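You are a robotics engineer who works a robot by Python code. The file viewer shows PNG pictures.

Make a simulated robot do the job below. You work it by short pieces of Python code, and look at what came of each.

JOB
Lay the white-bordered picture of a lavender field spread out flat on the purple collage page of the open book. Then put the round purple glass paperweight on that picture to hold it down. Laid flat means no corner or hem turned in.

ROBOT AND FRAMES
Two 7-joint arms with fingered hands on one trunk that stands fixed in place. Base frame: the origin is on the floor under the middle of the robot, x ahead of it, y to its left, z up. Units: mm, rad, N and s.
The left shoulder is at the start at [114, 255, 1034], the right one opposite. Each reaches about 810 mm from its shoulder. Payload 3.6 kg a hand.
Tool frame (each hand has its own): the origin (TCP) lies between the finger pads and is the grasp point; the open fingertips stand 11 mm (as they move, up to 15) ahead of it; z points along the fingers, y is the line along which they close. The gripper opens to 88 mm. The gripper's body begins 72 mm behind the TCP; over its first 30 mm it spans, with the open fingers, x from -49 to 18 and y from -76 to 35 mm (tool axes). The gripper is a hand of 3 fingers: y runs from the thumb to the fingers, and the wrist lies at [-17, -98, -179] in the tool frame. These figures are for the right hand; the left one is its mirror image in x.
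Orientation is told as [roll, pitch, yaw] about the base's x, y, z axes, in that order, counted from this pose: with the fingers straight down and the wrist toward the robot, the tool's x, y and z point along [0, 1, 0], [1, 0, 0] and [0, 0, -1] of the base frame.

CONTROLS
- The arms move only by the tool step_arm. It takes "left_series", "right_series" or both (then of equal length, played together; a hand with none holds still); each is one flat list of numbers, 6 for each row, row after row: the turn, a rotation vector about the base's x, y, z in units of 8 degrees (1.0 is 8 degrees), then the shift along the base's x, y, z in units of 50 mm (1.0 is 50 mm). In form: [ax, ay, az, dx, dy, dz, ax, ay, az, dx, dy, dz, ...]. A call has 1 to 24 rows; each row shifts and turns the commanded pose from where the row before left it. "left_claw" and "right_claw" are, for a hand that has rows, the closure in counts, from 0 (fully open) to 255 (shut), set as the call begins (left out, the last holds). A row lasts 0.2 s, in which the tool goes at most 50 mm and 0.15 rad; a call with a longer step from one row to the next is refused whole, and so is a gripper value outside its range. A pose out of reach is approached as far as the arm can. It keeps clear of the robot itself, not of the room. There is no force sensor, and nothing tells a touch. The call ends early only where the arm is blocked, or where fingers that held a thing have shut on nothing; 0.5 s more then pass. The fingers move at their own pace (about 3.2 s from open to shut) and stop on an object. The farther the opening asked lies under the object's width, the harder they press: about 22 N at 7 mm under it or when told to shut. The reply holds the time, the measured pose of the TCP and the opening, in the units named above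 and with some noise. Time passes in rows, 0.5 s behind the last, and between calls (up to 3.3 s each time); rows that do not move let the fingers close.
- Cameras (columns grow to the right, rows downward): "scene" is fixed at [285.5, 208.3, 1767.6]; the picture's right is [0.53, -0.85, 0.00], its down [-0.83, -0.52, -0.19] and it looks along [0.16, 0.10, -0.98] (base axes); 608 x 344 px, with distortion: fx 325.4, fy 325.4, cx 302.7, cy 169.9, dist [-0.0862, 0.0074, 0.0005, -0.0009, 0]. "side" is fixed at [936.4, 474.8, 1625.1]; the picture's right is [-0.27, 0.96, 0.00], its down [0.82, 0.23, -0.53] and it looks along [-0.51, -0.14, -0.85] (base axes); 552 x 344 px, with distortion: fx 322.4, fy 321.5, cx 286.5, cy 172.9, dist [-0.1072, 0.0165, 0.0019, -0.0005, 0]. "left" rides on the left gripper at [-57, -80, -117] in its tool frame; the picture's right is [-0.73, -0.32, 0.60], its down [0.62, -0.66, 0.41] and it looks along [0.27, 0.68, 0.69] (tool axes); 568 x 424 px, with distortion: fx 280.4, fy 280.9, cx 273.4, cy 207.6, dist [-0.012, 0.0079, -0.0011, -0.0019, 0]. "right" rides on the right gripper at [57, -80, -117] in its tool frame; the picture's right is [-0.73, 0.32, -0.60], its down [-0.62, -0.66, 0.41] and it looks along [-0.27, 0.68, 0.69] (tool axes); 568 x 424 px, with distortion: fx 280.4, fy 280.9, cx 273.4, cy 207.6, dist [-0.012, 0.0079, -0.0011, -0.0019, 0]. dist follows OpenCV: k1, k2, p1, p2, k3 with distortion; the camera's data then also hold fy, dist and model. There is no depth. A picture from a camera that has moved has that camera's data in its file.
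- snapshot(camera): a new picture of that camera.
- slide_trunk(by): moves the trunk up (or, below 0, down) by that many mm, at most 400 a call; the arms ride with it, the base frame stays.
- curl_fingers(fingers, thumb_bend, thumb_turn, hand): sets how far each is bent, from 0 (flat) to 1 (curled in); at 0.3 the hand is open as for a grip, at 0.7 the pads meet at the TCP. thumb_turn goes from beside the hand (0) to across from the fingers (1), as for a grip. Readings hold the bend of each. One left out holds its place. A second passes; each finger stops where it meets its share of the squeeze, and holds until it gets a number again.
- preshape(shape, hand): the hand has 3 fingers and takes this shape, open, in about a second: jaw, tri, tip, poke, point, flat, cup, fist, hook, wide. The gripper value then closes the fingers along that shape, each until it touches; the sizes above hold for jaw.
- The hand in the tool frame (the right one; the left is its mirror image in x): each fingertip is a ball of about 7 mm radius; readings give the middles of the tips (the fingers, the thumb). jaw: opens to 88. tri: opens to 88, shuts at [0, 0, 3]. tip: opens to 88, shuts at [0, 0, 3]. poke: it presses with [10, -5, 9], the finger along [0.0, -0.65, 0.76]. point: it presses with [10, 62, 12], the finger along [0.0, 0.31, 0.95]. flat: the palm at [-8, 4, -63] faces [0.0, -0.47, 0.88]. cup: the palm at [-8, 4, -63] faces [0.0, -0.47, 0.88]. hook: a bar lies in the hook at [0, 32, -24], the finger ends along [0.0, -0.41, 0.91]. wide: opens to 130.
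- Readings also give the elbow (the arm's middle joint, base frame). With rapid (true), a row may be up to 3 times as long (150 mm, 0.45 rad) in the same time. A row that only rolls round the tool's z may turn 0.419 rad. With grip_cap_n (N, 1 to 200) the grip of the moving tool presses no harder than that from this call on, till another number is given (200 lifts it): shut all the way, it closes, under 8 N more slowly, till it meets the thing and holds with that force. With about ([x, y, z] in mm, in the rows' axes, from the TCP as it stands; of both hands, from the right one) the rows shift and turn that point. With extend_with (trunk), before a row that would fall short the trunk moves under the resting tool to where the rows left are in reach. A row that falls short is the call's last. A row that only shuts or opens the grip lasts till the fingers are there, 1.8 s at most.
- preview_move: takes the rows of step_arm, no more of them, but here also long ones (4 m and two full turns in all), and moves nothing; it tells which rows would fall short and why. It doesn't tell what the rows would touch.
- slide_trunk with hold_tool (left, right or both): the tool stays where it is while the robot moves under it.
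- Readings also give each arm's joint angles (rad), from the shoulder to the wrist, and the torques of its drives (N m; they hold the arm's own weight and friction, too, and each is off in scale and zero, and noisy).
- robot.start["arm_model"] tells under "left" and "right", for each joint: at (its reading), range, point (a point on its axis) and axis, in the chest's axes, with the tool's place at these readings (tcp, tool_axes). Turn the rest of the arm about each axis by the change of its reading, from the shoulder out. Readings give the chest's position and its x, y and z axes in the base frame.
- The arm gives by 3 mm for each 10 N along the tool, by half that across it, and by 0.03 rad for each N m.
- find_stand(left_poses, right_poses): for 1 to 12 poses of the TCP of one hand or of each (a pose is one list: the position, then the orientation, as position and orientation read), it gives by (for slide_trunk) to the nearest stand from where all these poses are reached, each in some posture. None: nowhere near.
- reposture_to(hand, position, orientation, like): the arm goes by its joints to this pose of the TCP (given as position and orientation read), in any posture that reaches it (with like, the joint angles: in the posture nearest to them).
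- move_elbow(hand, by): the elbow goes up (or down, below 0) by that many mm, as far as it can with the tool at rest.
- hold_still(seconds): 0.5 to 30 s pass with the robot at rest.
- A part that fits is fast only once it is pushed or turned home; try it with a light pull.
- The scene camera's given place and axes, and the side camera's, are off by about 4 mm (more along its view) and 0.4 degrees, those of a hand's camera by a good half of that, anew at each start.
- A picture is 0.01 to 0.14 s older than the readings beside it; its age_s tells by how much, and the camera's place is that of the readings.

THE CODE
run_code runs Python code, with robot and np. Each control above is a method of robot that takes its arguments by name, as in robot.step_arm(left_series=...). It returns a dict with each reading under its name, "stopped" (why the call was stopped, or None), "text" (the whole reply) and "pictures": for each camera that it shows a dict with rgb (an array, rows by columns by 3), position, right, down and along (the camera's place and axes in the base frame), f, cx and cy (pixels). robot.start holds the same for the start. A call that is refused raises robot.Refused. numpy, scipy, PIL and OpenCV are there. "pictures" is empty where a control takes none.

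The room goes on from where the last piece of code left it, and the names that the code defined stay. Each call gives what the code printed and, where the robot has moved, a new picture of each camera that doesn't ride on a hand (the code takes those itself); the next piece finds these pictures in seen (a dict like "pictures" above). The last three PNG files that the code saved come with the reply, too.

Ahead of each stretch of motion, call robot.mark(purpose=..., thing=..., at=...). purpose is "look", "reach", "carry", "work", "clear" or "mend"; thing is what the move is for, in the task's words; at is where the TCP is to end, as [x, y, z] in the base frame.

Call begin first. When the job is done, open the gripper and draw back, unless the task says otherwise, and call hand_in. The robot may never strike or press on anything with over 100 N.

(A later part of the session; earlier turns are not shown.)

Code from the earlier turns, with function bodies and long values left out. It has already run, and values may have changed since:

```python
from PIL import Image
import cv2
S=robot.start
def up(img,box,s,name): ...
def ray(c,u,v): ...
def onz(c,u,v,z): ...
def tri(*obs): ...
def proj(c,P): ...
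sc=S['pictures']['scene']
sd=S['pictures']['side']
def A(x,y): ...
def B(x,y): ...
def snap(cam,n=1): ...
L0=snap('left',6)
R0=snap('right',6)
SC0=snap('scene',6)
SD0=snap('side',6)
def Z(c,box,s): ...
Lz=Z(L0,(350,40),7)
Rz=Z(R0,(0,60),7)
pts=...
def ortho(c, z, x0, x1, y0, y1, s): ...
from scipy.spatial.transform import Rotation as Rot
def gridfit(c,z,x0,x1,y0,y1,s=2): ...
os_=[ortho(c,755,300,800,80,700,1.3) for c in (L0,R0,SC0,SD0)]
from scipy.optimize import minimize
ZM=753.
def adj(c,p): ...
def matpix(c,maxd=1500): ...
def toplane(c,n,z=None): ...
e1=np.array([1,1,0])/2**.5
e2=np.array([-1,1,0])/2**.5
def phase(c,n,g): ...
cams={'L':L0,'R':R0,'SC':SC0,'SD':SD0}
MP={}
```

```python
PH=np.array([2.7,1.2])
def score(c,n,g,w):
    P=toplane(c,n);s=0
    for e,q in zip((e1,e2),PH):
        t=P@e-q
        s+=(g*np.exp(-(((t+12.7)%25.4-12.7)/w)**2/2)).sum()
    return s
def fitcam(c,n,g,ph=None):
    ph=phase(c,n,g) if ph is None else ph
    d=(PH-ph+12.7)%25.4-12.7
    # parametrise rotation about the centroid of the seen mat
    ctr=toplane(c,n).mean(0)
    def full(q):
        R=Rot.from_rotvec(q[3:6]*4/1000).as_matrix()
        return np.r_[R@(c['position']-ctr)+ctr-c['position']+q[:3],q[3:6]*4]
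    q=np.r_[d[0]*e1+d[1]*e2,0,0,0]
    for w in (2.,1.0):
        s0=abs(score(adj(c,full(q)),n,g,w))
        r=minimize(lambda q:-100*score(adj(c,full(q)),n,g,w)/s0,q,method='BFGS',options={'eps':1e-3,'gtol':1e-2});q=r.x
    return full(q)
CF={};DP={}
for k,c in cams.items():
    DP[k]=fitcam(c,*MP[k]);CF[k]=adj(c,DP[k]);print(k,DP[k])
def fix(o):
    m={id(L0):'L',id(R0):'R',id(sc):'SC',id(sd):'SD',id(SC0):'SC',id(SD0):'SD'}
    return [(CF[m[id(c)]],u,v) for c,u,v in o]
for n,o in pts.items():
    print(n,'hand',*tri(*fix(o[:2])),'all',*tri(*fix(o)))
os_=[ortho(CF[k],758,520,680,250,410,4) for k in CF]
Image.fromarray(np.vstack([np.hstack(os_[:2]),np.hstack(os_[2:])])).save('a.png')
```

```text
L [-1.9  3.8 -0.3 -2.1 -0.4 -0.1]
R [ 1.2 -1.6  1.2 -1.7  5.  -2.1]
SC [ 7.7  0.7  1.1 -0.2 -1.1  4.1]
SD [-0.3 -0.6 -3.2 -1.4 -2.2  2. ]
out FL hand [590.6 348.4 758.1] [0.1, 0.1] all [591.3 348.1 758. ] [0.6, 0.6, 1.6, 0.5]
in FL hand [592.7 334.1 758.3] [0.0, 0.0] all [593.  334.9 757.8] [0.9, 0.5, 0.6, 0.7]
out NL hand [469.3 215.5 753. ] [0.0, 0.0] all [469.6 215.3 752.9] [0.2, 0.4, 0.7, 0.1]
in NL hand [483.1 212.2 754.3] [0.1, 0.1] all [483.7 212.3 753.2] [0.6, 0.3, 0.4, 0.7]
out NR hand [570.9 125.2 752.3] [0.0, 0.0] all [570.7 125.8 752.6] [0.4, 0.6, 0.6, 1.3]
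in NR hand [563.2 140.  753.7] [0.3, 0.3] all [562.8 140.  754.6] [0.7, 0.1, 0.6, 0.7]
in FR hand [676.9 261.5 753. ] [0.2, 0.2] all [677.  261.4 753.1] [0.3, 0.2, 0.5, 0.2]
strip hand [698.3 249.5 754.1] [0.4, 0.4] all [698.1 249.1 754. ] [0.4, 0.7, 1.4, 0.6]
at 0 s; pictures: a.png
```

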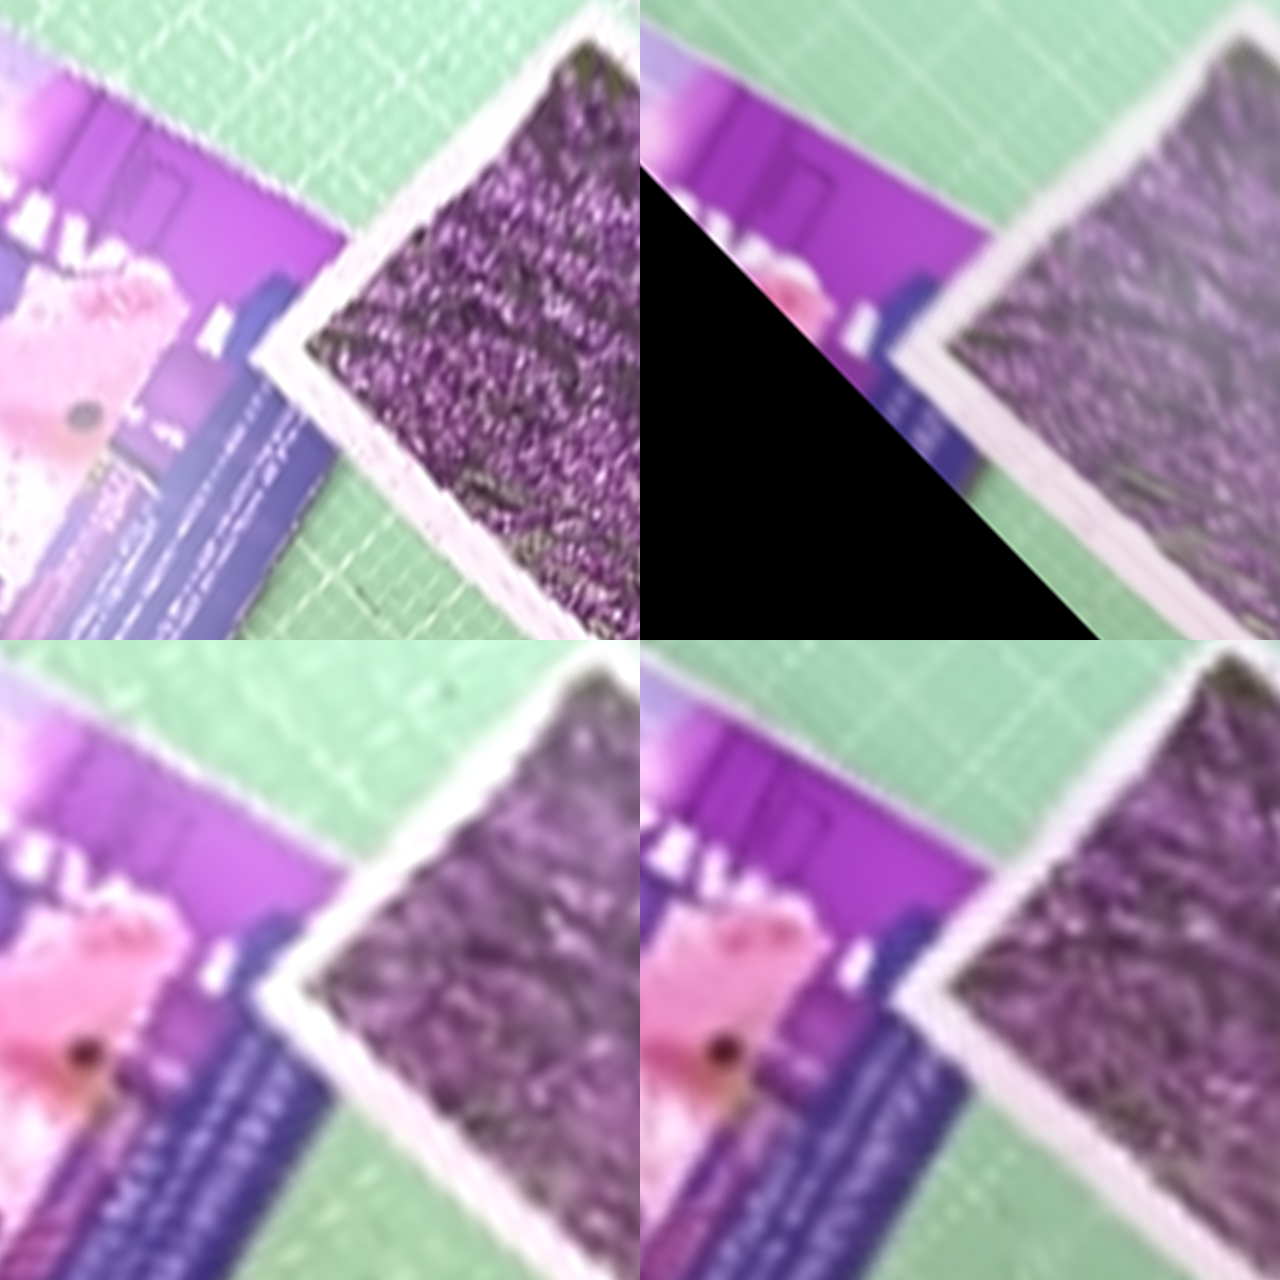

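```python
def ncc(a,b):
    a=a.astype(float);b=b.astype(float)
    a=cv2.GaussianBlur(a,(0,0),2)-cv2.GaussianBlur(a,(0,0),8);b=cv2.GaussianBlur(b,(0,0),2)-cv2.GaussianBlur(b,(0,0),8)
    return (a*b).sum()/np.sqrt((a*a).sum()*(b*b).sum())
def bestz(c1,c2,box,zs=np.arange(750,768,.25)):
    s=[ncc(ortho(c1,z,*box,1),ortho(c2,z,*box,1)) for z in zs];return zs[np.argmax(s)],round(max(s),2)
for box in [(560,630,360,420),(480,560,400,480),(570,680,420,520),(560,620,290,330),(520,560,230,290),(560,620,190,260),(440,490,480,560)]:
    print(box,[(a+b,bestz(CF[a],CF[b],box)) for a,b in (('L','SD'),('SC','SD'),('L','SC'),('R','SD'))])
Image.fromarray(ortho(CF['SD'],757,300,800,100,700,2)).save('a.png')
os_=[ortho(CF[k],753,310,420,200,320,4) for k in ('L','SC','SD')]
Image.fromarray(np.hstack(os_)).save('b.png')
```

```text
(560, 630, 360, 420) [('LSD', (np.float64(756.75), np.float64(0.94))), ('SCSD', (np.float64(757.0), np.float64(0.97))), ('LSC', (np.float64(756.5), np.float64(0.94))), ('RSD', (np.float64(757.25), np.float64(0.24)))]
code8:5: RuntimeWarning: invalid value encountered in scalar divide
  return (a*b).sum()/np.sqrt((a*a).sum()*(b*b).sum())
(480, 560, 400, 480) [('LSD', (np.float64(756.5), np.float64(0.94))), ('SCSD', (np.float64(757.0), np.float64(0.98))), ('LSC', (np.float64(756.0), np.float64(0.93))), ('RSD', (np.float64(750.0), np.float64(nan)))]
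(570, 680, 420, 520) [('LSD', (np.float64(756.5), np.float64(0.92))), ('SCSD', (np.float64(756.75), np.float64(0.99))), ('LSC', (np.float64(756.25), np.float64(0.91))), ('RSD', (np.float64(754.25), np.float64(-0.02)))]
(560, 620, 290, 330) [('LSD', (np.float64(757.25), np.float64(0.94))), ('SCSD', (np.float64(757.5), np.float64(0.96))), ('LSC', (np.float64(756.75), np.float64(0.96))), ('RSD', (np.float64(757.5), np.float64(0.94)))]
(520, 560, 230, 290) [('LSD', (np.float64(753.75), np.float64(0.95))), ('SCSD', (np.float64(753.75), np.float64(0.96))), ('LSC', (np.float64(753.5), np.float64(0.94))), ('RSD', (np.float64(753.75), np.float64(0.97)))]
(560, 620, 190, 260) [('LSD', (np.float64(753.5), np.float64(0.9))), ('SCSD', (np.float64(754.0), np.float64(0.86))), ('LSC', (np.float64(753.5), np.float64(0.87))), ('RSD', (np.float64(753.25), np.float64(0.92)))]
(440, 490, 480, 560) [('LSD', (np.float64(757.75), np.float64(0.98))), ('SCSD', (np.float64(758.25), np.float64(0.6))), ('LSC', (np.float64(758.25), np.float64(0.6))), ('RSD', (np.float64(750.0), np.float64(nan)))]
at 0 s; pictures: a.png, b.png
```

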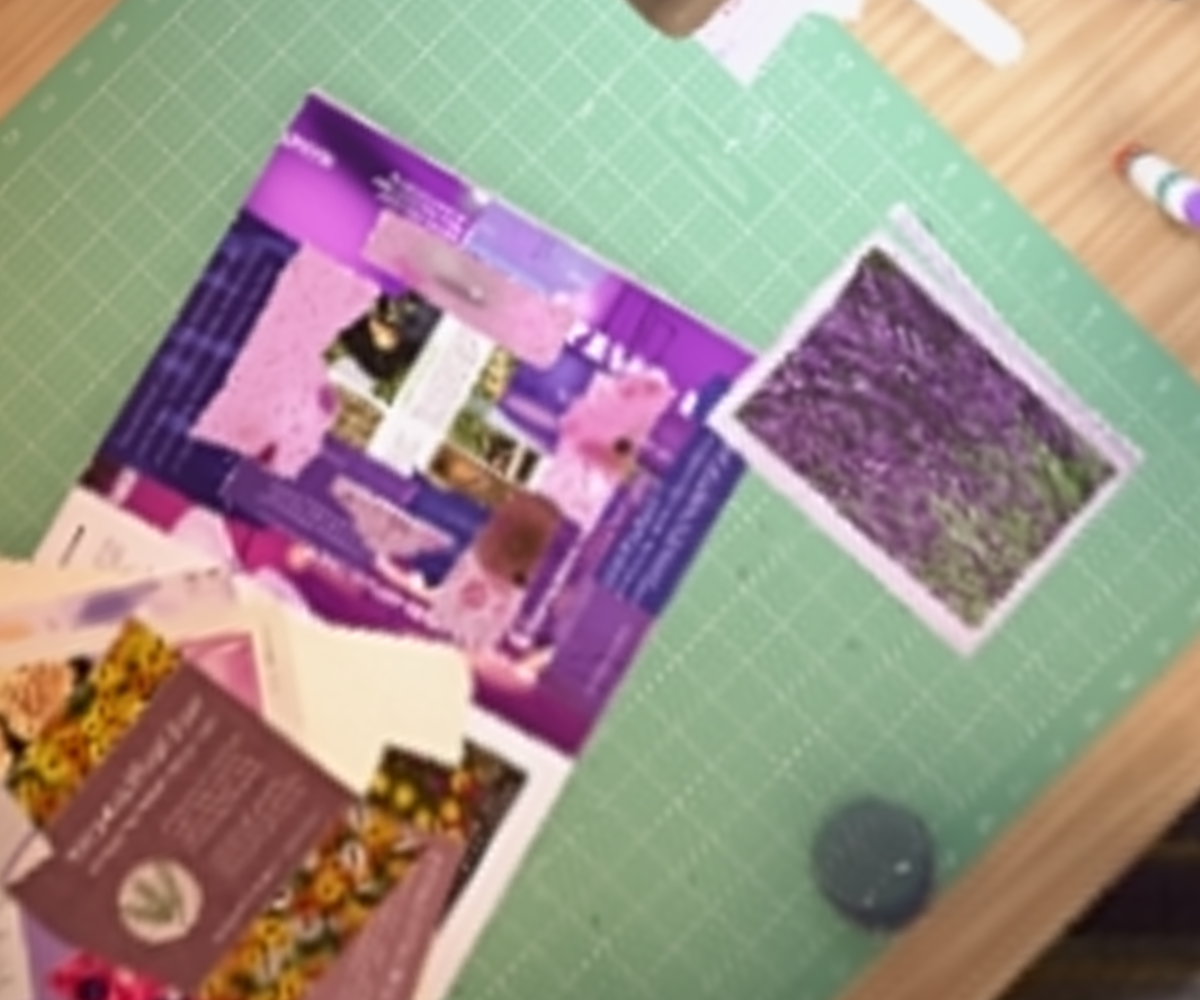

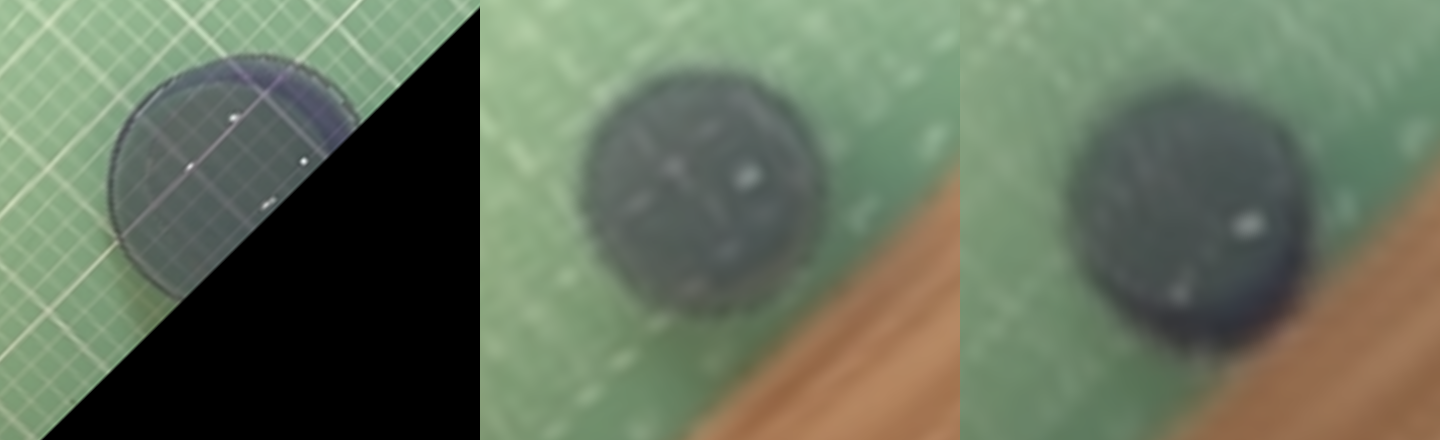

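```python
R_BASE=np.array([[0,1,0],[1,0,0],[0,0,-1.]]).T
def Rw(o): return Rot.from_euler('xyz',o)
def toolR(o): return Rw(o).as_matrix()@R_BASE
cmd={'p':np.array(S['left_position'],float),'o':np.zeros(3)}
def rows_from(poses,p0=None,o0=None):
    p=cmd['p'] if p0 is None else p0;o=cmd['o'] if o0 is None else o0;R=Rw(o);out=[]
    for q,oo in poses:
        R2=Rw(oo);out+=list((R2*R.inv()).as_rotvec()/np.radians(8))+list((np.array(q,float)-p)/50);p=np.array(q,float);R=R2
    return [float(x) for x in out]
d=np.radians
for yw in (0,-30,-45,-60,-90):
    seq=[([596,324,790],[0,0,0]),([596,324,767],[0,0,0]),([587,564,767],[0,0,d(12.5)]),([580,555,830],[0,0,d(10)]),([371,264,830],[0,0,d(yw)]),([371,264,768],[0,0,d(yw)]),([371,264,820],[0,0,d(yw)]),([591,475,820],[0,0,d(yw)]),([591,475,772],[0,0,d(yw)])]
    r=robot.preview_move(left_series=rows_from(seq));print(yw,r['text'])
print(r.keys())
```

```text
0 left hand would fall short: row 5, 6, 7, 8 (row 5: joint 4 at its end (1 is at the shoulder); short by 103.0 mm and 0.035 rad; another posture of the arm reaches the last pose; with extend_with the robot looks for a place from which the rows are in reach)
left fingertips at the last pose, as now bent (base frame): [[642.0, 464.0, 769.0], [642.0, 484.0, 769.0], [540.0, 474.0, 771.0]]
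-30 left hand would fall short: row 5, 6, 7, 8 (row 5: joint 4 at its end (1 is at the shoulder); short by 67.0 mm and 0.122 rad; another posture of the arm reaches the last pose; with extend_with the robot looks for a place from which the rows are in reach)
left fingertips at the last pose, as now bent (base frame): [[630.0, 440.0, 769.0], [640.0, 457.0, 769.0], [547.0, 499.0, 771.0]]
-45 left hand would fall short: row 5, 6, 7 (row 5: joint 4 at its end (1 is at the shoulder); short by 35.0 mm and 0.087 rad; another posture of the arm reaches the last pose; with extend_with the robot looks for a place from which the rows are in reach)
left fingertips at the last pose, as now bent (base frame): [[620.0, 431.0, 769.0], [634.0, 445.0, 769.0], [555.0, 510.0, 771.0]]
-60 every row is in reach
left fingertips at the last pose, as now bent (base frame): [[607.0, 425.0, 769.0], [625.0, 435.0, 769.0], [565.0, 518.0, 771.0]]
-90 left hand would fall short: row 9 (row 9: joint 1, 5 at its end (1 is at the shoulder); short by 24.0 mm and 0.0 rad; another posture of the arm reaches the last pose; with extend_with the robot looks for a place from which the rows are in reach)
left fingertips at the last pose, as now bent (base frame): [[581.0, 423.0, 769.0], [601.0, 423.0, 769.0], [591.0, 525.0, 771.0]]
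dict_keys(['stopped', 'text', 'left hand would fall short', 'left fingertips at the last pose, as now bent (base frame)', 'pictures'])
at 0 s; pictures: scene, side
```

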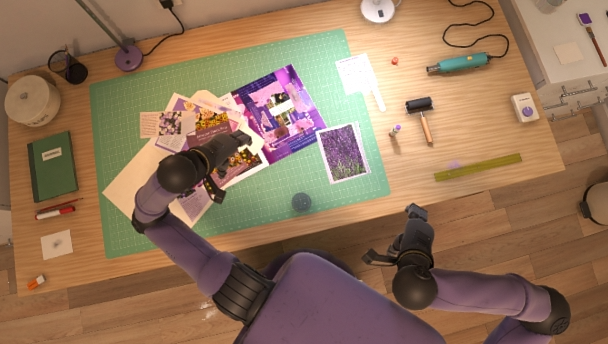

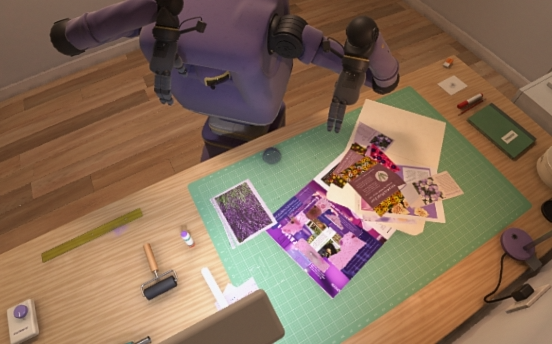

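```python
from math import comb
def ease(n):
    t=np.arange(1,n+1)/n; return t*t*(3-2*t)
def bez(ctrl,o1,n,oend=1.0,ostart=0.0):
    C=np.array([cmd['p']]+list(ctrl),float);m=len(C)-1
    tt=np.linspace(0,1,400);P=sum(comb(m,i)*((1-tt)**(m-i)*tt**i)[:,None]*C[i] for i in range(m+1))
    s=np.r_[0,np.cumsum(np.linalg.norm(np.diff(P,axis=0),axis=1))];s/=s[-1]
    o0=cmd['o'];o1=np.array(o1,float);out=[]
    for e in ease(n):
        out.append((np.array([np.interp(e,s,P[:,k]) for k in range(3)]),o0+(o1-o0)*np.clip((e-ostart)/(oend-ostart),0,1)))
    return out
LOG=[]
def show(r):
    print('stopped',r['stopped'],'t',r['time_s'],'cmd',cmd['p'],np.round(cmd['o'],3).tolist())
    for k in ('left_position','left_orientation','left_gripper_width','left_bend','left_fingertips','left_joint angles','left_joint torques','left_elbow','chest position'): print('  ',k,np.array(r[k]).tolist())
def go(poses,**kw):
    r=robot.step_arm(left_series=rows_from(poses),**kw)
    cmd['p']=np.array(poses[-1][0],float);cmd['o']=np.array(poses[-1][1],float);LOG.append((cmd['p'].copy(),cmd['o'].copy(),r));show(r);return r
path=bez([[560,342,900],[596,324,785]],[0,0,0],16)
print(robot.preview_move(left_series=rows_from(path))['text'])
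robot.mark(purpose='reach',thing='white-bordered picture of a lavender field',at=[596,324,767])
r=go(path,left_claw=255)
L1=snap('left',5)
up(L1['rgb'],(0,0,568,424),2,'a.png')
```

```text
every row is in reach
left fingertips at the last pose, as now bent (base frame): [[647.0, 313.0, 782.0], [647.0, 333.0, 782.0], [545.0, 323.0, 784.0]]
stopped None t 4.5 cmd [596. 324. 785.] [0.0, 0.0, 0.0]
   left_position [596.3, 322.6, 784.8]
   left_orientation [-0.004, 0.001, 0.001]
   left_gripper_width 0.2
   left_bend [0.72, 0.71, 1.0]
   left_fingertips [[-10.4, 2.2, 2.8], [9.9, 3.3, 2.9], [0.1, -5.8, 2.4]]
   left_joint angles [-0.789, 2.218, 0.632, 1.908, 0.976, -0.667, 1.316]
   left_joint torques [11.98, 3.29, 5.29, -0.98, -0.16, 0.06, -0.09]
   left_elbow [301.2, 495.2, 1118.3]
   chest position [100.6, 1.4, 1039.1]
at 4 s; pictures: scene, side, a.png
```

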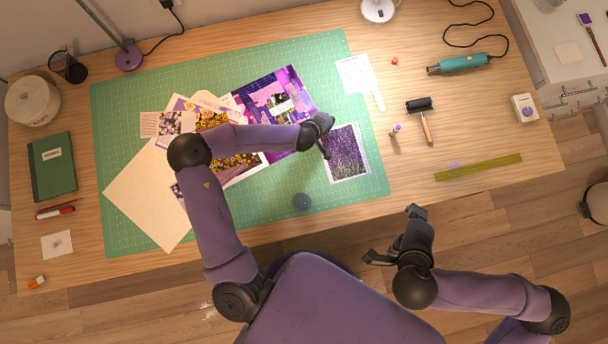

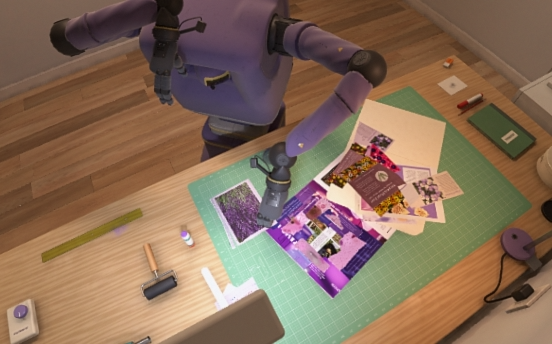

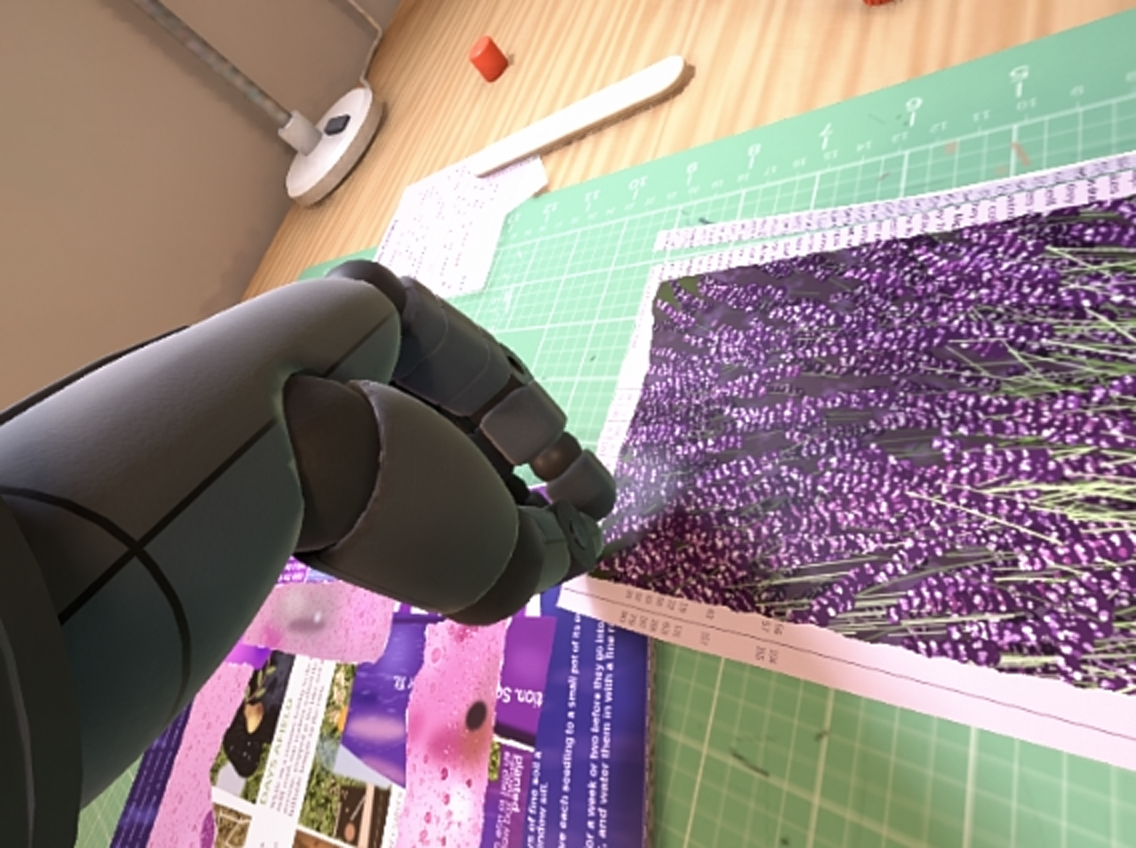

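```python
n,g=matpix(L1,330);print(len(g),phase(L1,n,g))
dp=fitcam(L1,n,g);L1f=adj(L1,dp);print(dp,L1['position'])
up(L1['rgb'],(310,60,568,160),6,'a.png')
o=ortho(L1f,757,520,720,140,380,5)
def mk(o,P,box,s,col=(255,255,0),r=6):
    cv2.circle(o,(int((box[3]-P[1])*s),int((box[1]-P[0])*s)),r,col,2)
box=(520,720,140,380)
for t in r['left_fingertips']:
    mk(o,np.array(r['left_position'])+toolR(r['left_orientation'])@np.array(t),box,5)
mk(o,(609,299.8),box,5,(255,0,0))
Image.fromarray(o).save('b.png')
for bx in [(575,600,300,330),(560,580,290,320),(540,570,250,290),(600,640,260,290),(530,570,360,400)]:
    print(bx,bestz(L1f,CF['R'],bx),bestz(L1f,CF['SD'],bx))
```

```text
30789 [ 1.6 24.4]
[-0.9  2.9  0.3 -2.6  0.7  0.3] [515.4 265.8 901.6]
(575, 600, 300, 330) (np.float64(750.0), np.float64(0.91)) (np.float64(756.5), np.float64(0.69))
(560, 580, 290, 320) (np.float64(756.75), np.float64(0.98)) (np.float64(755.5), np.float64(0.97))
(540, 570, 250, 290) (np.float64(753.75), np.float64(0.93)) (np.float64(753.0), np.float64(0.89))
(600, 640, 260, 290) (np.float64(754.0), np.float64(0.93)) (np.float64(753.75), np.float64(0.87))
code8:5: RuntimeWarning: invalid value encountered in scalar divide
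  return (a*b).sum()/np.sqrt((a*a).sum()*(b*b).sum())
(530, 570, 360, 400) (np.float64(750.0), np.float64(nan)) (np.float64(756.75), np.float64(0.62))
at 4 s; pictures: a.png, b.png
```

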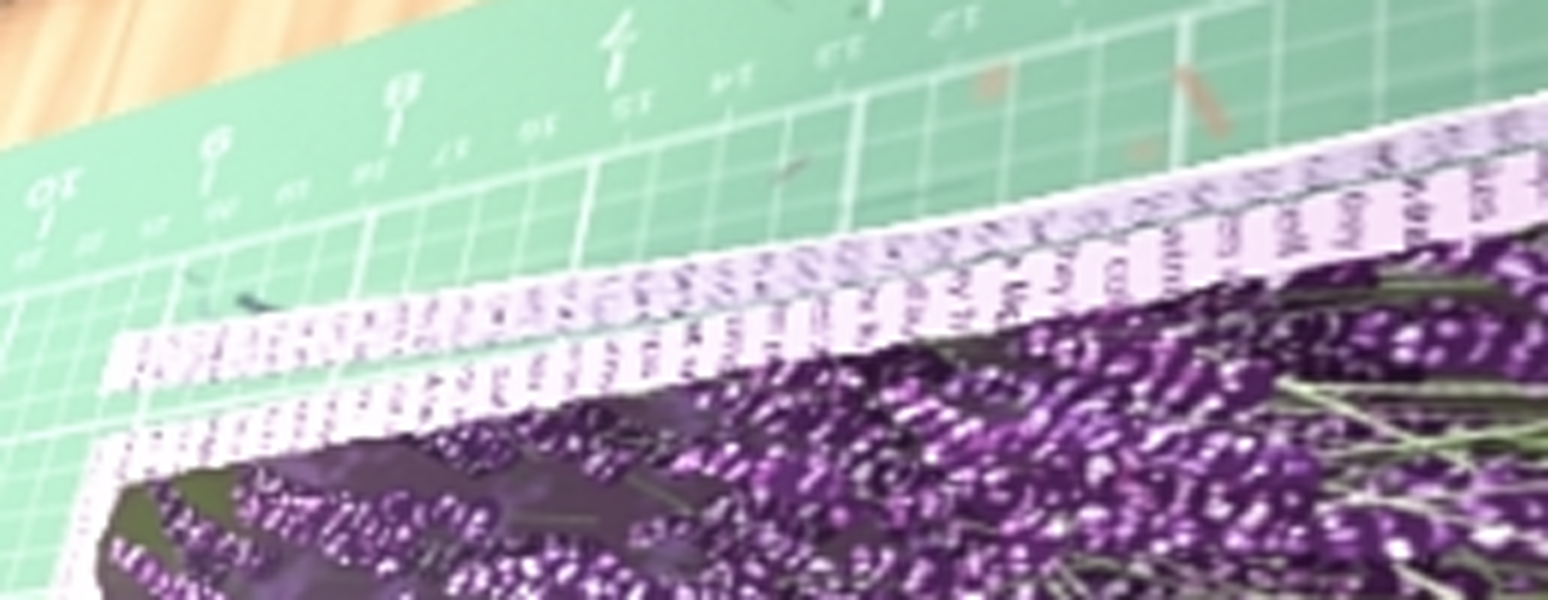

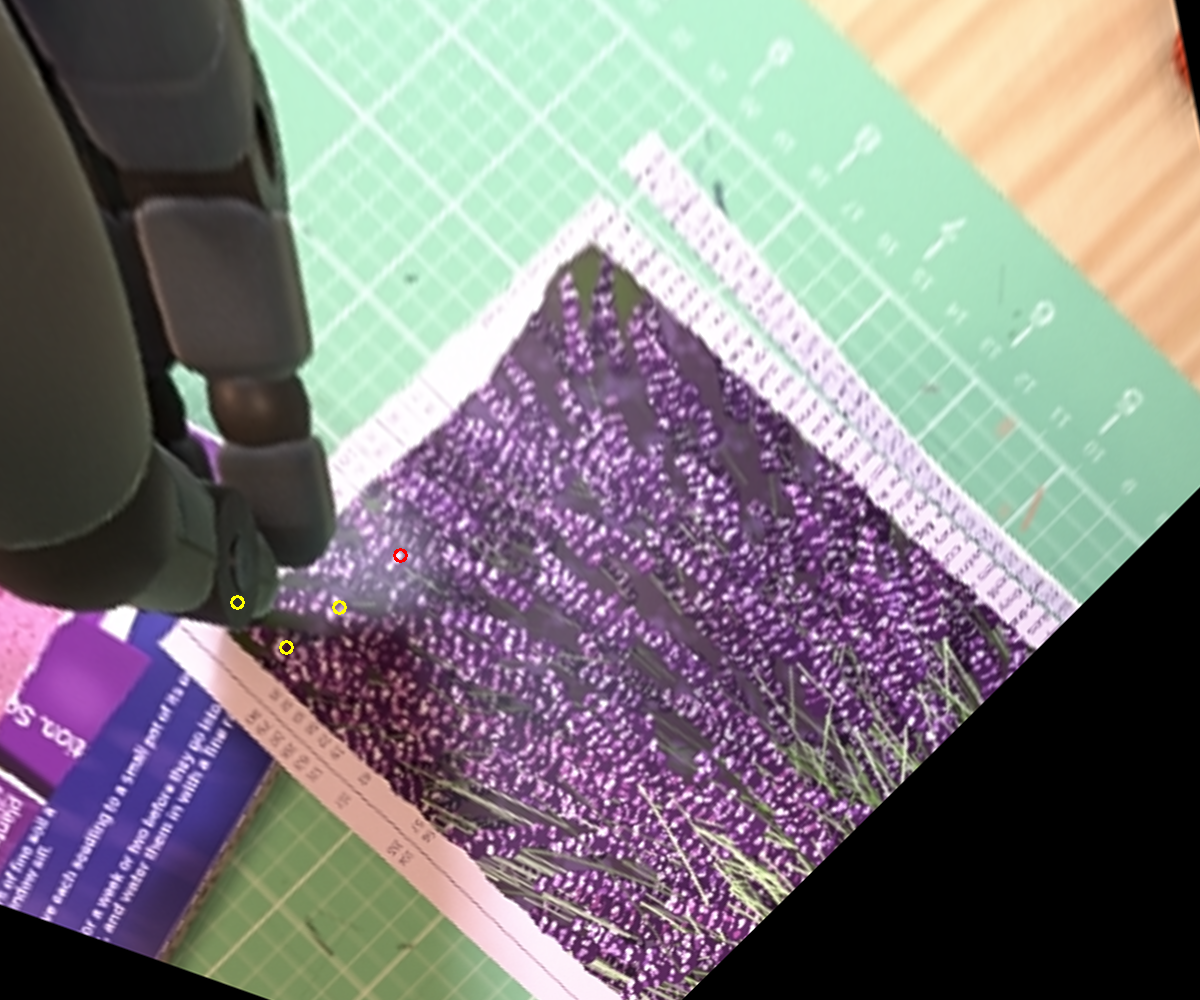

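```python
r=go(bez([[596,324,766.5]],[0,0,0],5))
L2=snap('left',5)
n,g=matpix(L2,330)
dp=fitcam(L2,n,g);L2f=adj(L2,dp);print(dp,L2f['position'],L2f['position']-L1f['position'])
up(L2['rgb'],(0,0,568,424),2,'a.png')
up(L2['rgb'],(230,200,390,350),7,'b.png')
```

```text
stopped None t 5.9 cmd [596.  324.  766.5] [0.0, 0.0, 0.0]
   left_position [596.3, 323.3, 767.9]
   left_orientation [-0.004, 0.001, 0.001]
   left_gripper_width 0.2
   left_bend [0.72, 0.71, 1.0]
   left_fingertips [[-10.5, 2.7, 2.9], [10.3, 1.6, 3.2], [0.1, -5.8, 2.4]]
   left_joint angles [-0.845, 2.222, 0.641, 1.894, 0.909, -0.653, 1.363]
   left_joint torques [11.78, 3.06, 5.28, -1.07, -0.22, 0.1, -0.08]
   left_elbow [306.8, 491.6, 1109.2]
   chest position [100.6, 1.4, 1039.1]
[-2.3  4.   0.3 -3.3 -2.1  1.6] [513.6 269.2 884.1] [ -0.9   0.5 -17.8]
at 6 s; pictures: scene, side, a.png, b.png
```

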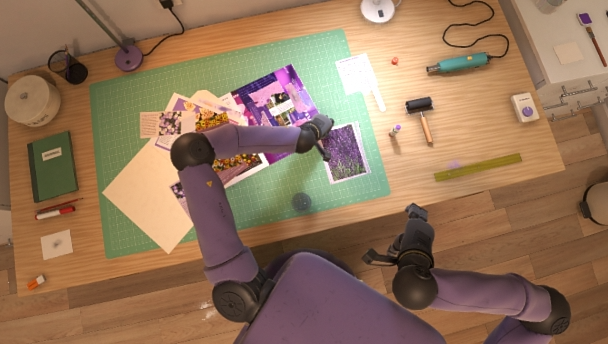

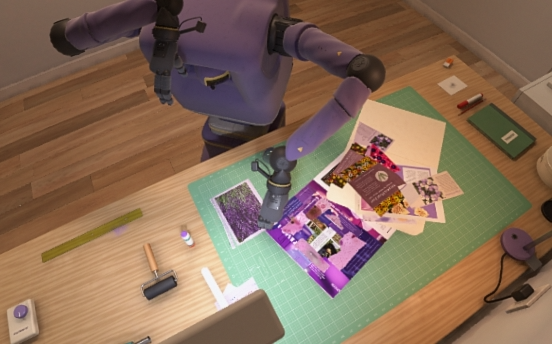

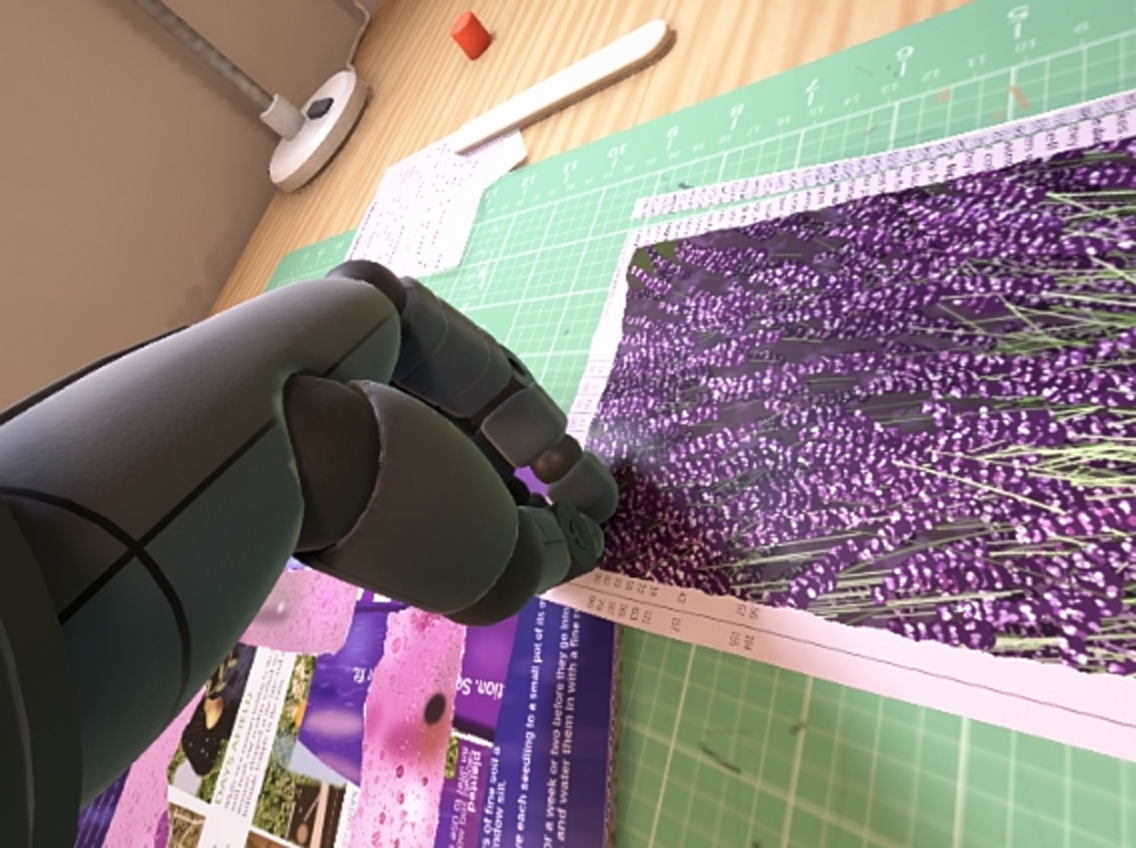

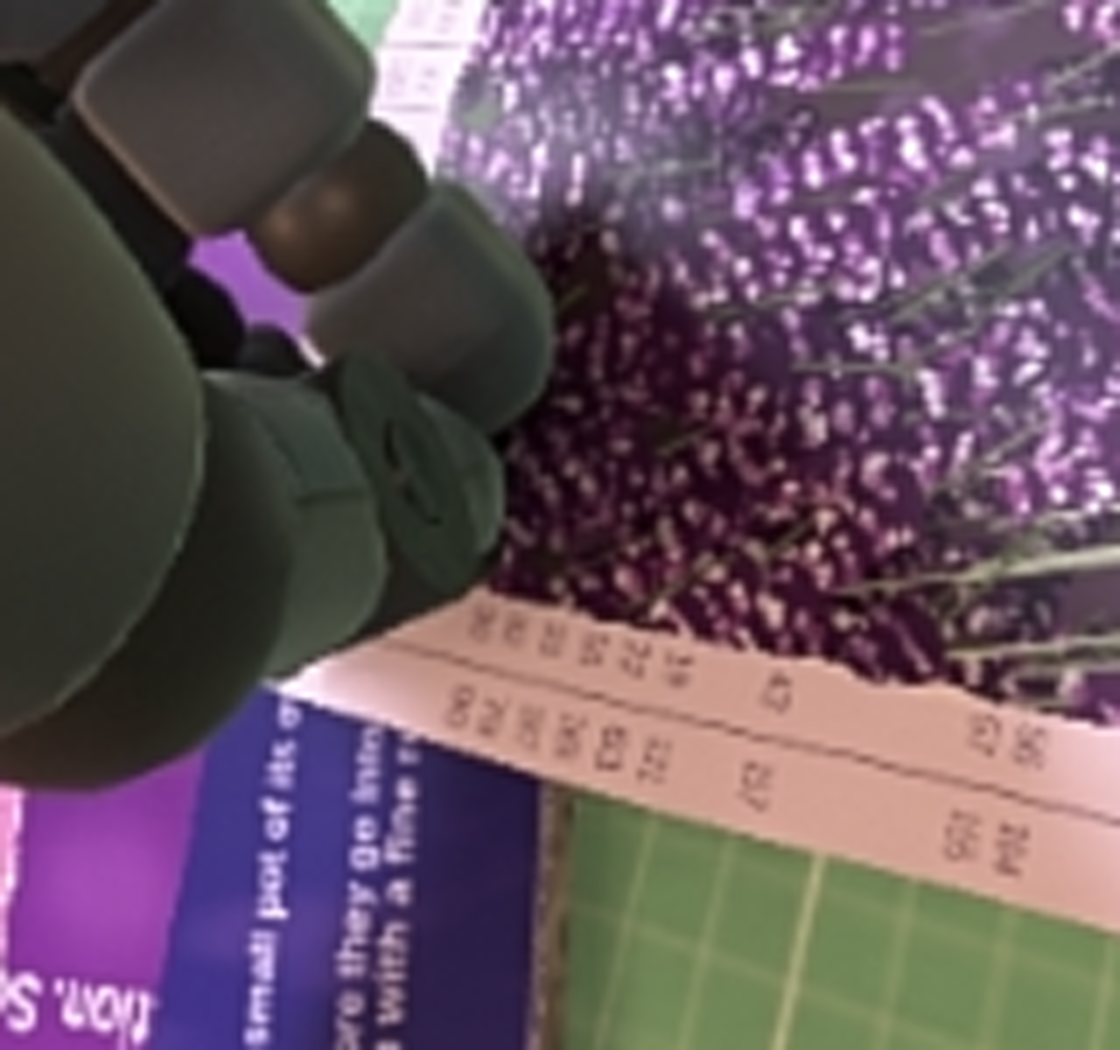

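```python
r=go(bez([[596,324,765.0]],[0,0,0],1))
L3=snap('left',5)
n,g=matpix(L3,330)
dp=fitcam(L3,n,g);L3f=adj(L3,dp);print(dp,L3f['position'],L3f['position']-L2f['position'])
Image.fromarray(np.hstack([cv2.resize(c['rgb'][200:330,240:350],None,fx=5,fy=5,interpolation=cv2.INTER_CUBIC) for c in (L1,L2,L3)])).save('a.png')
def jac(r,hand='left'):
    M=S['arm_model'][hand];q=np.array(r[hand+'_joint angles'])-np.array(M['at'])
    P=np.array(M['point']+[M['tcp']],float);Ax=np.array(M['axis'],float)
    for i in range(7):
        R=Rot.from_rotvec(Ax[i]/np.linalg.norm(Ax[i])*q[i]).as_matrix()
        P[i+1:]=(P[i+1:]-P[i])@R.T+P[i];Ax[i+1:]=Ax[i+1:]@R.T
    C=np.array(r['chest axes']);P=P@C+np.array(r['chest position']);Ax=Ax@C
    return np.cross(Ax,P[7]-P[:7])/1000,P
J,P=jac(r);print(np.round(J,2).tolist(),P[7])
```

```text
stopped None t 6.4 cmd [596. 324. 765.] [0.0, 0.0, 0.0]
   left_position [596.4, 322.8, 767.4]
   left_orientation [-0.003, 0.0, 0.001]
   left_gripper_width 0.2
   left_bend [0.73, 0.72, 1.0]
   left_fingertips [[-9.7, -0.5, 2.1], [9.9, -0.7, 2.9], [-0.3, -3.5, 1.2]]
   left_joint angles [-0.848, 2.224, 0.642, 1.894, 0.904, -0.654, 1.368]
   left_joint torques [9.72, 4.24, 4.94, -0.52, -0.07, 0.39, 0.02]
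   left_elbow [306.6, 494.4, 1105.1]
   chest position [100.4, 1.4, 1039.2]
[-1.7  3.9  0.2 -4.2 -1.3  0.2] [513.5 269.1 883.8] [-0.1 -0.1 -0.3]
[[0.26, -0.0, 0.48], [0.06, -0.3, 0.03], [0.23, -0.28, 0.34], [-0.3, -0.33, -0.09], [-0.1, -0.05, -0.05], [0.03, -0.2, 0.03], [0.01, -0.03, 0.01]] [594.4 321.4 771.4]
at 6 s; pictures: scene, side, a.png
```

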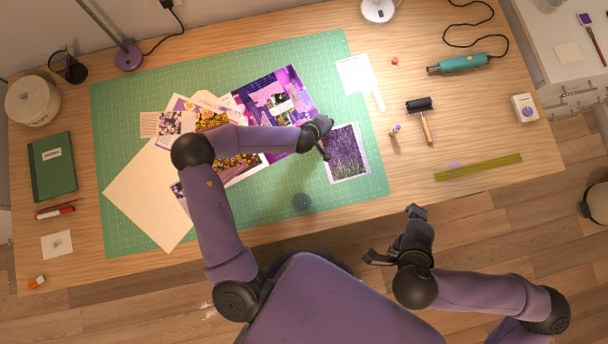

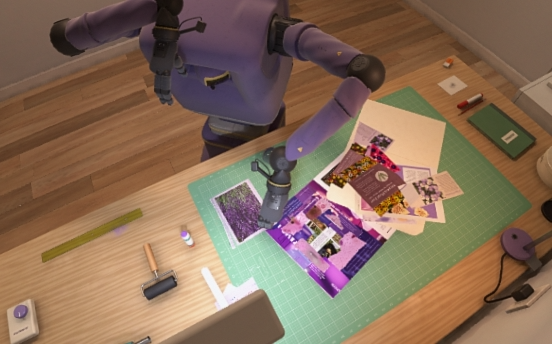

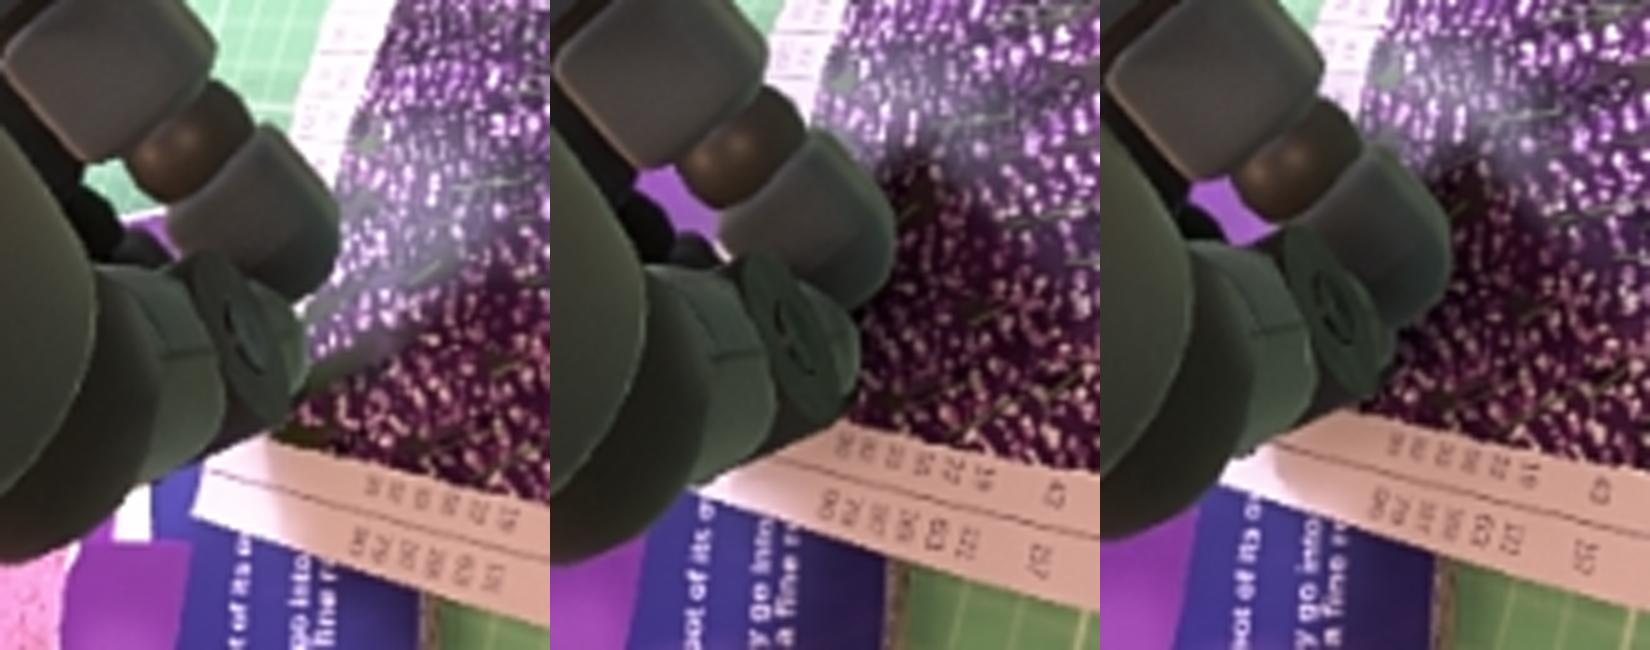

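```python
robot.mark(purpose='carry',thing='white-bordered picture of a lavender field',at=[590,564,765])
r=go(bez([[595,364,765.0]],[0,0,d(2)],6))
L4=snap('left',3);SD4=adj(snap('side',4),DP['SD']);SC4=adj(snap('scene',4),DP['SC']);R4=adj(snap('right',3),DP['R'])
up(L4['rgb'],(0,0,568,424),2,'a.png')
bx=(400,780,100,680)
Image.fromarray(np.vstack([np.hstack([ortho(c,756,*bx,1.3) for c in cs]) for cs in ((CF['SD'],SD4),(R4,SC4))])).save('b.png')
```

```text
stopped None t 7.9 cmd [595. 364. 765.] [0.0, 0.0, 0.035]
   left_position [595.5, 361.2, 766.8]
   left_orientation [-0.005, 0.0, 0.03]
   left_gripper_width 0.2
   left_bend [0.73, 0.72, 1.0]
   left_fingertips [[-9.7, -0.5, 2.1], [9.9, -0.7, 2.9], [-0.3, -3.5, 1.2]]
   left_joint angles [-0.806, 2.152, 0.586, 1.855, 0.951, -0.604, 1.276]
   left_joint torques [10.22, 3.61, 4.02, -1.36, -0.09, -0.11, -0.13]
   left_elbow [285.6, 504.8, 1104.6]
   chest position [100.2, 1.3, 1039.1]
at 8 s; pictures: scene, side, a.png, b.png
```

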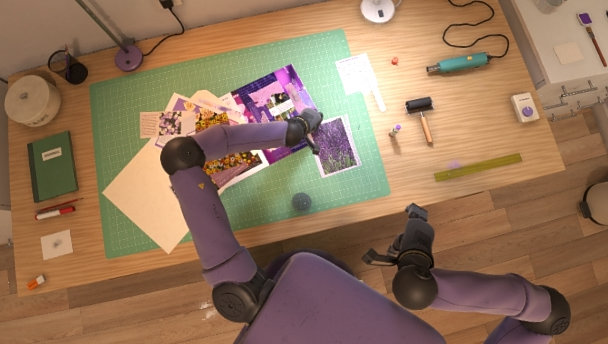

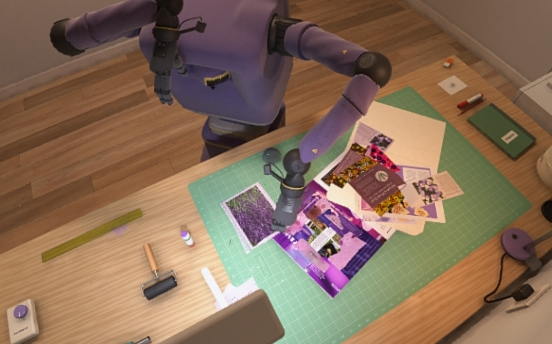

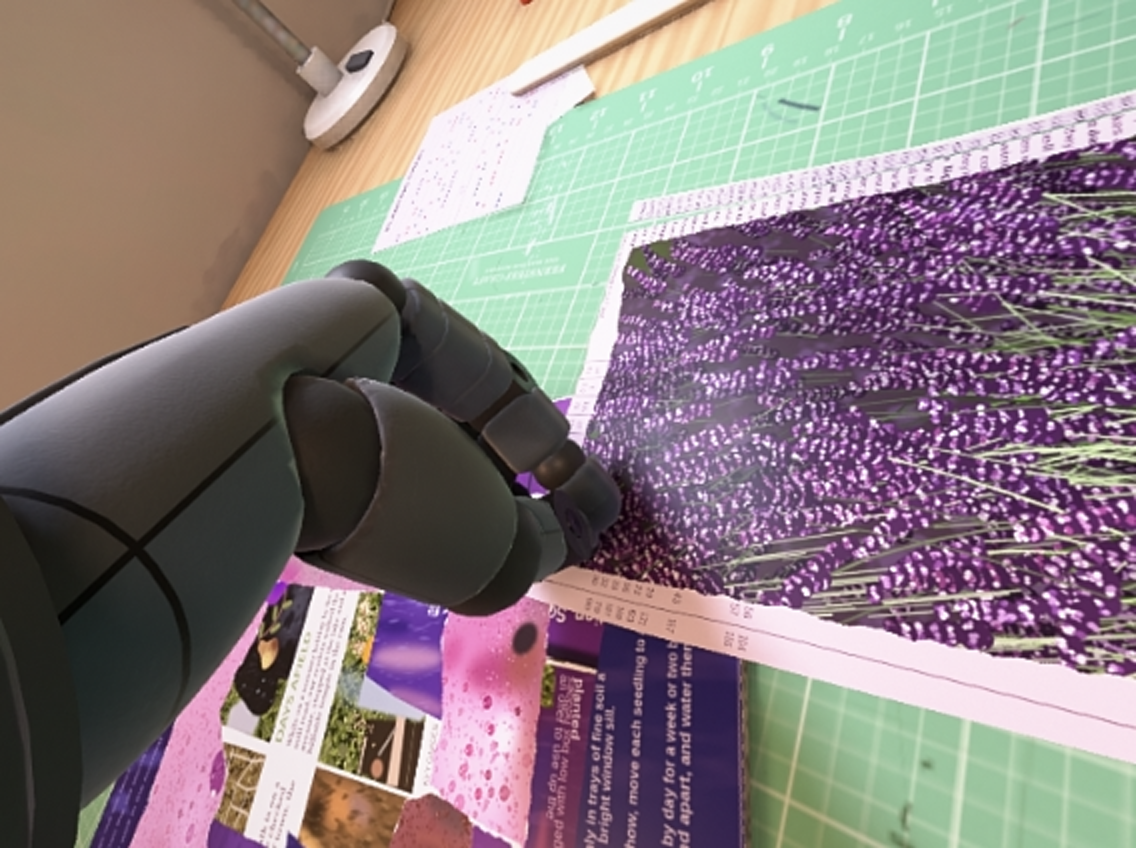

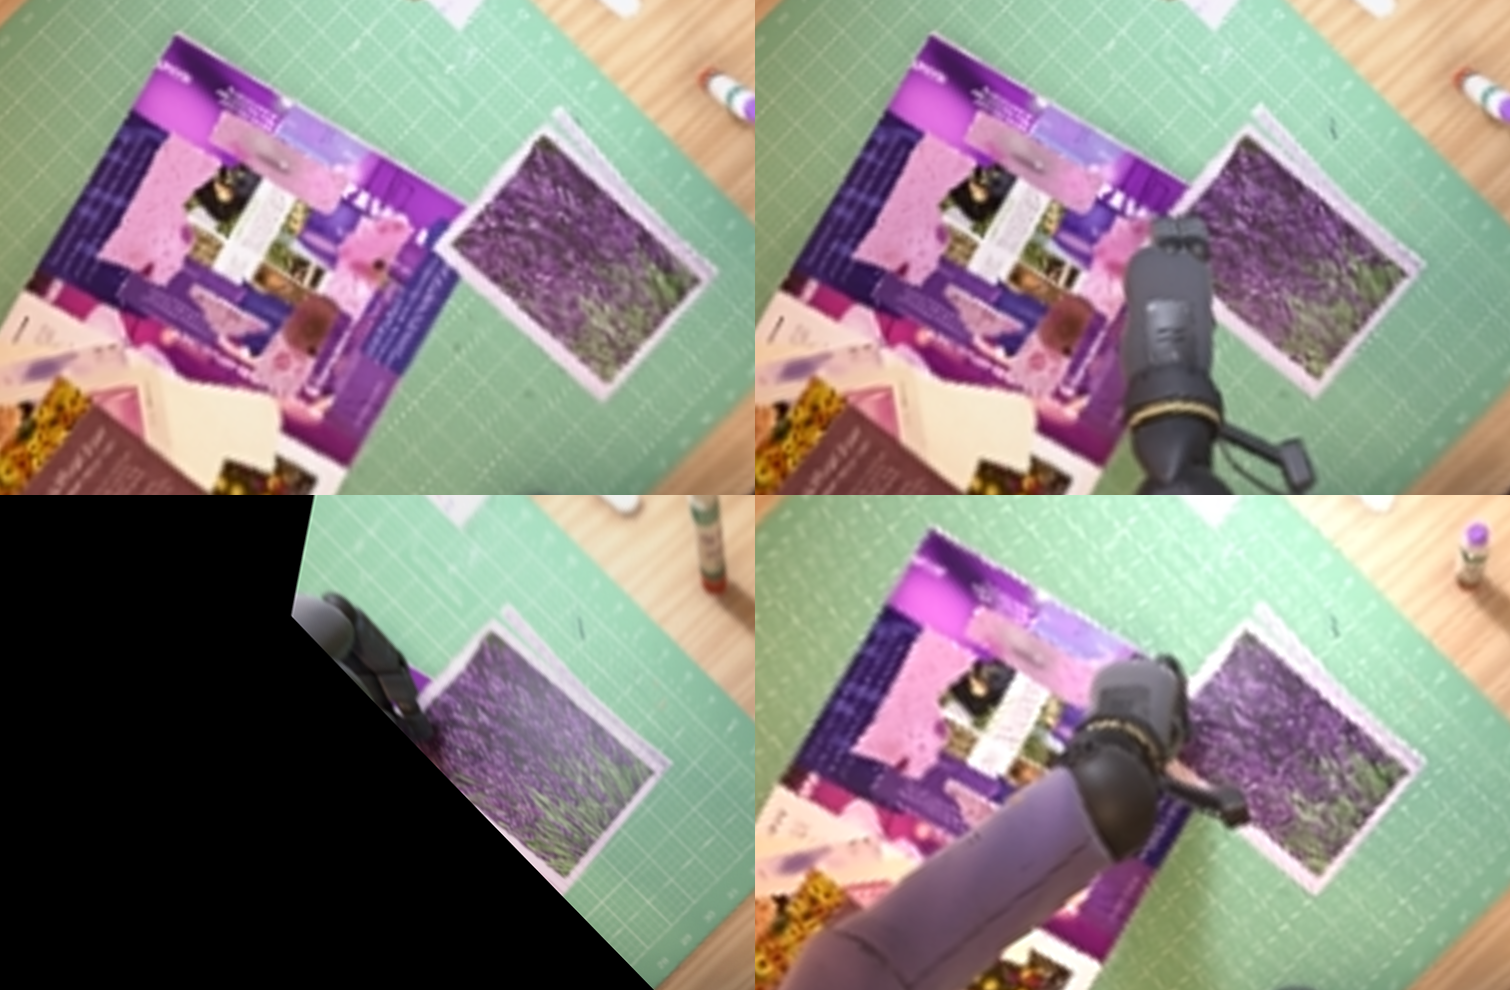

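```python
path=bez([[618,462,765.0],[587,565,765.0]],[0,0,d(12.7)],16)
print(robot.preview_move(left_series=rows_from(path))['text'])
robot.mark(purpose='carry',thing='white-bordered picture of a lavender field',at=[587,565,765])
r=go(path)
L5=snap('left',3);SD5=adj(snap('side',4),DP['SD']);SC5=adj(snap('scene',4),DP['SC'])
up(L5['rgb'],(0,0,568,424),2,'a.png')
bx=(400,780,260,680)
Image.fromarray(np.hstack([ortho(c,757,*bx,2) for c in (SD5,SC5)])).save('b.png')
```

```text
every row is in reach
left fingertips at the last pose, as now bent (base frame): [[589.0, 554.0, 762.0], [584.0, 574.0, 762.0], [584.0, 563.0, 764.0]]
stopped None t 11.4 cmd [587. 565. 765.] [0.0, 0.0, 0.222]
   left_position [585.9, 565.4, 766.1]
   left_orientation [-0.004, 0.001, 0.217]
   left_gripper_width 0.2
   left_bend [0.73, 0.72, 1.0]
   left_fingertips [[-9.7, -0.5, 2.1], [9.9, -0.7, 2.9], [-0.3, -3.5, 1.2]]
   left_joint angles [-0.705, 1.929, 0.429, 1.459, 1.511, -0.452, 0.541]
   left_joint torques [8.57, 6.18, 4.1, -1.42, -0.17, -0.03, -0.11]
   left_elbow [227.5, 544.1, 1083.0]
   chest position [100.1, 1.6, 1039.3]
at 11 s; pictures: scene, side, a.png, b.png
```

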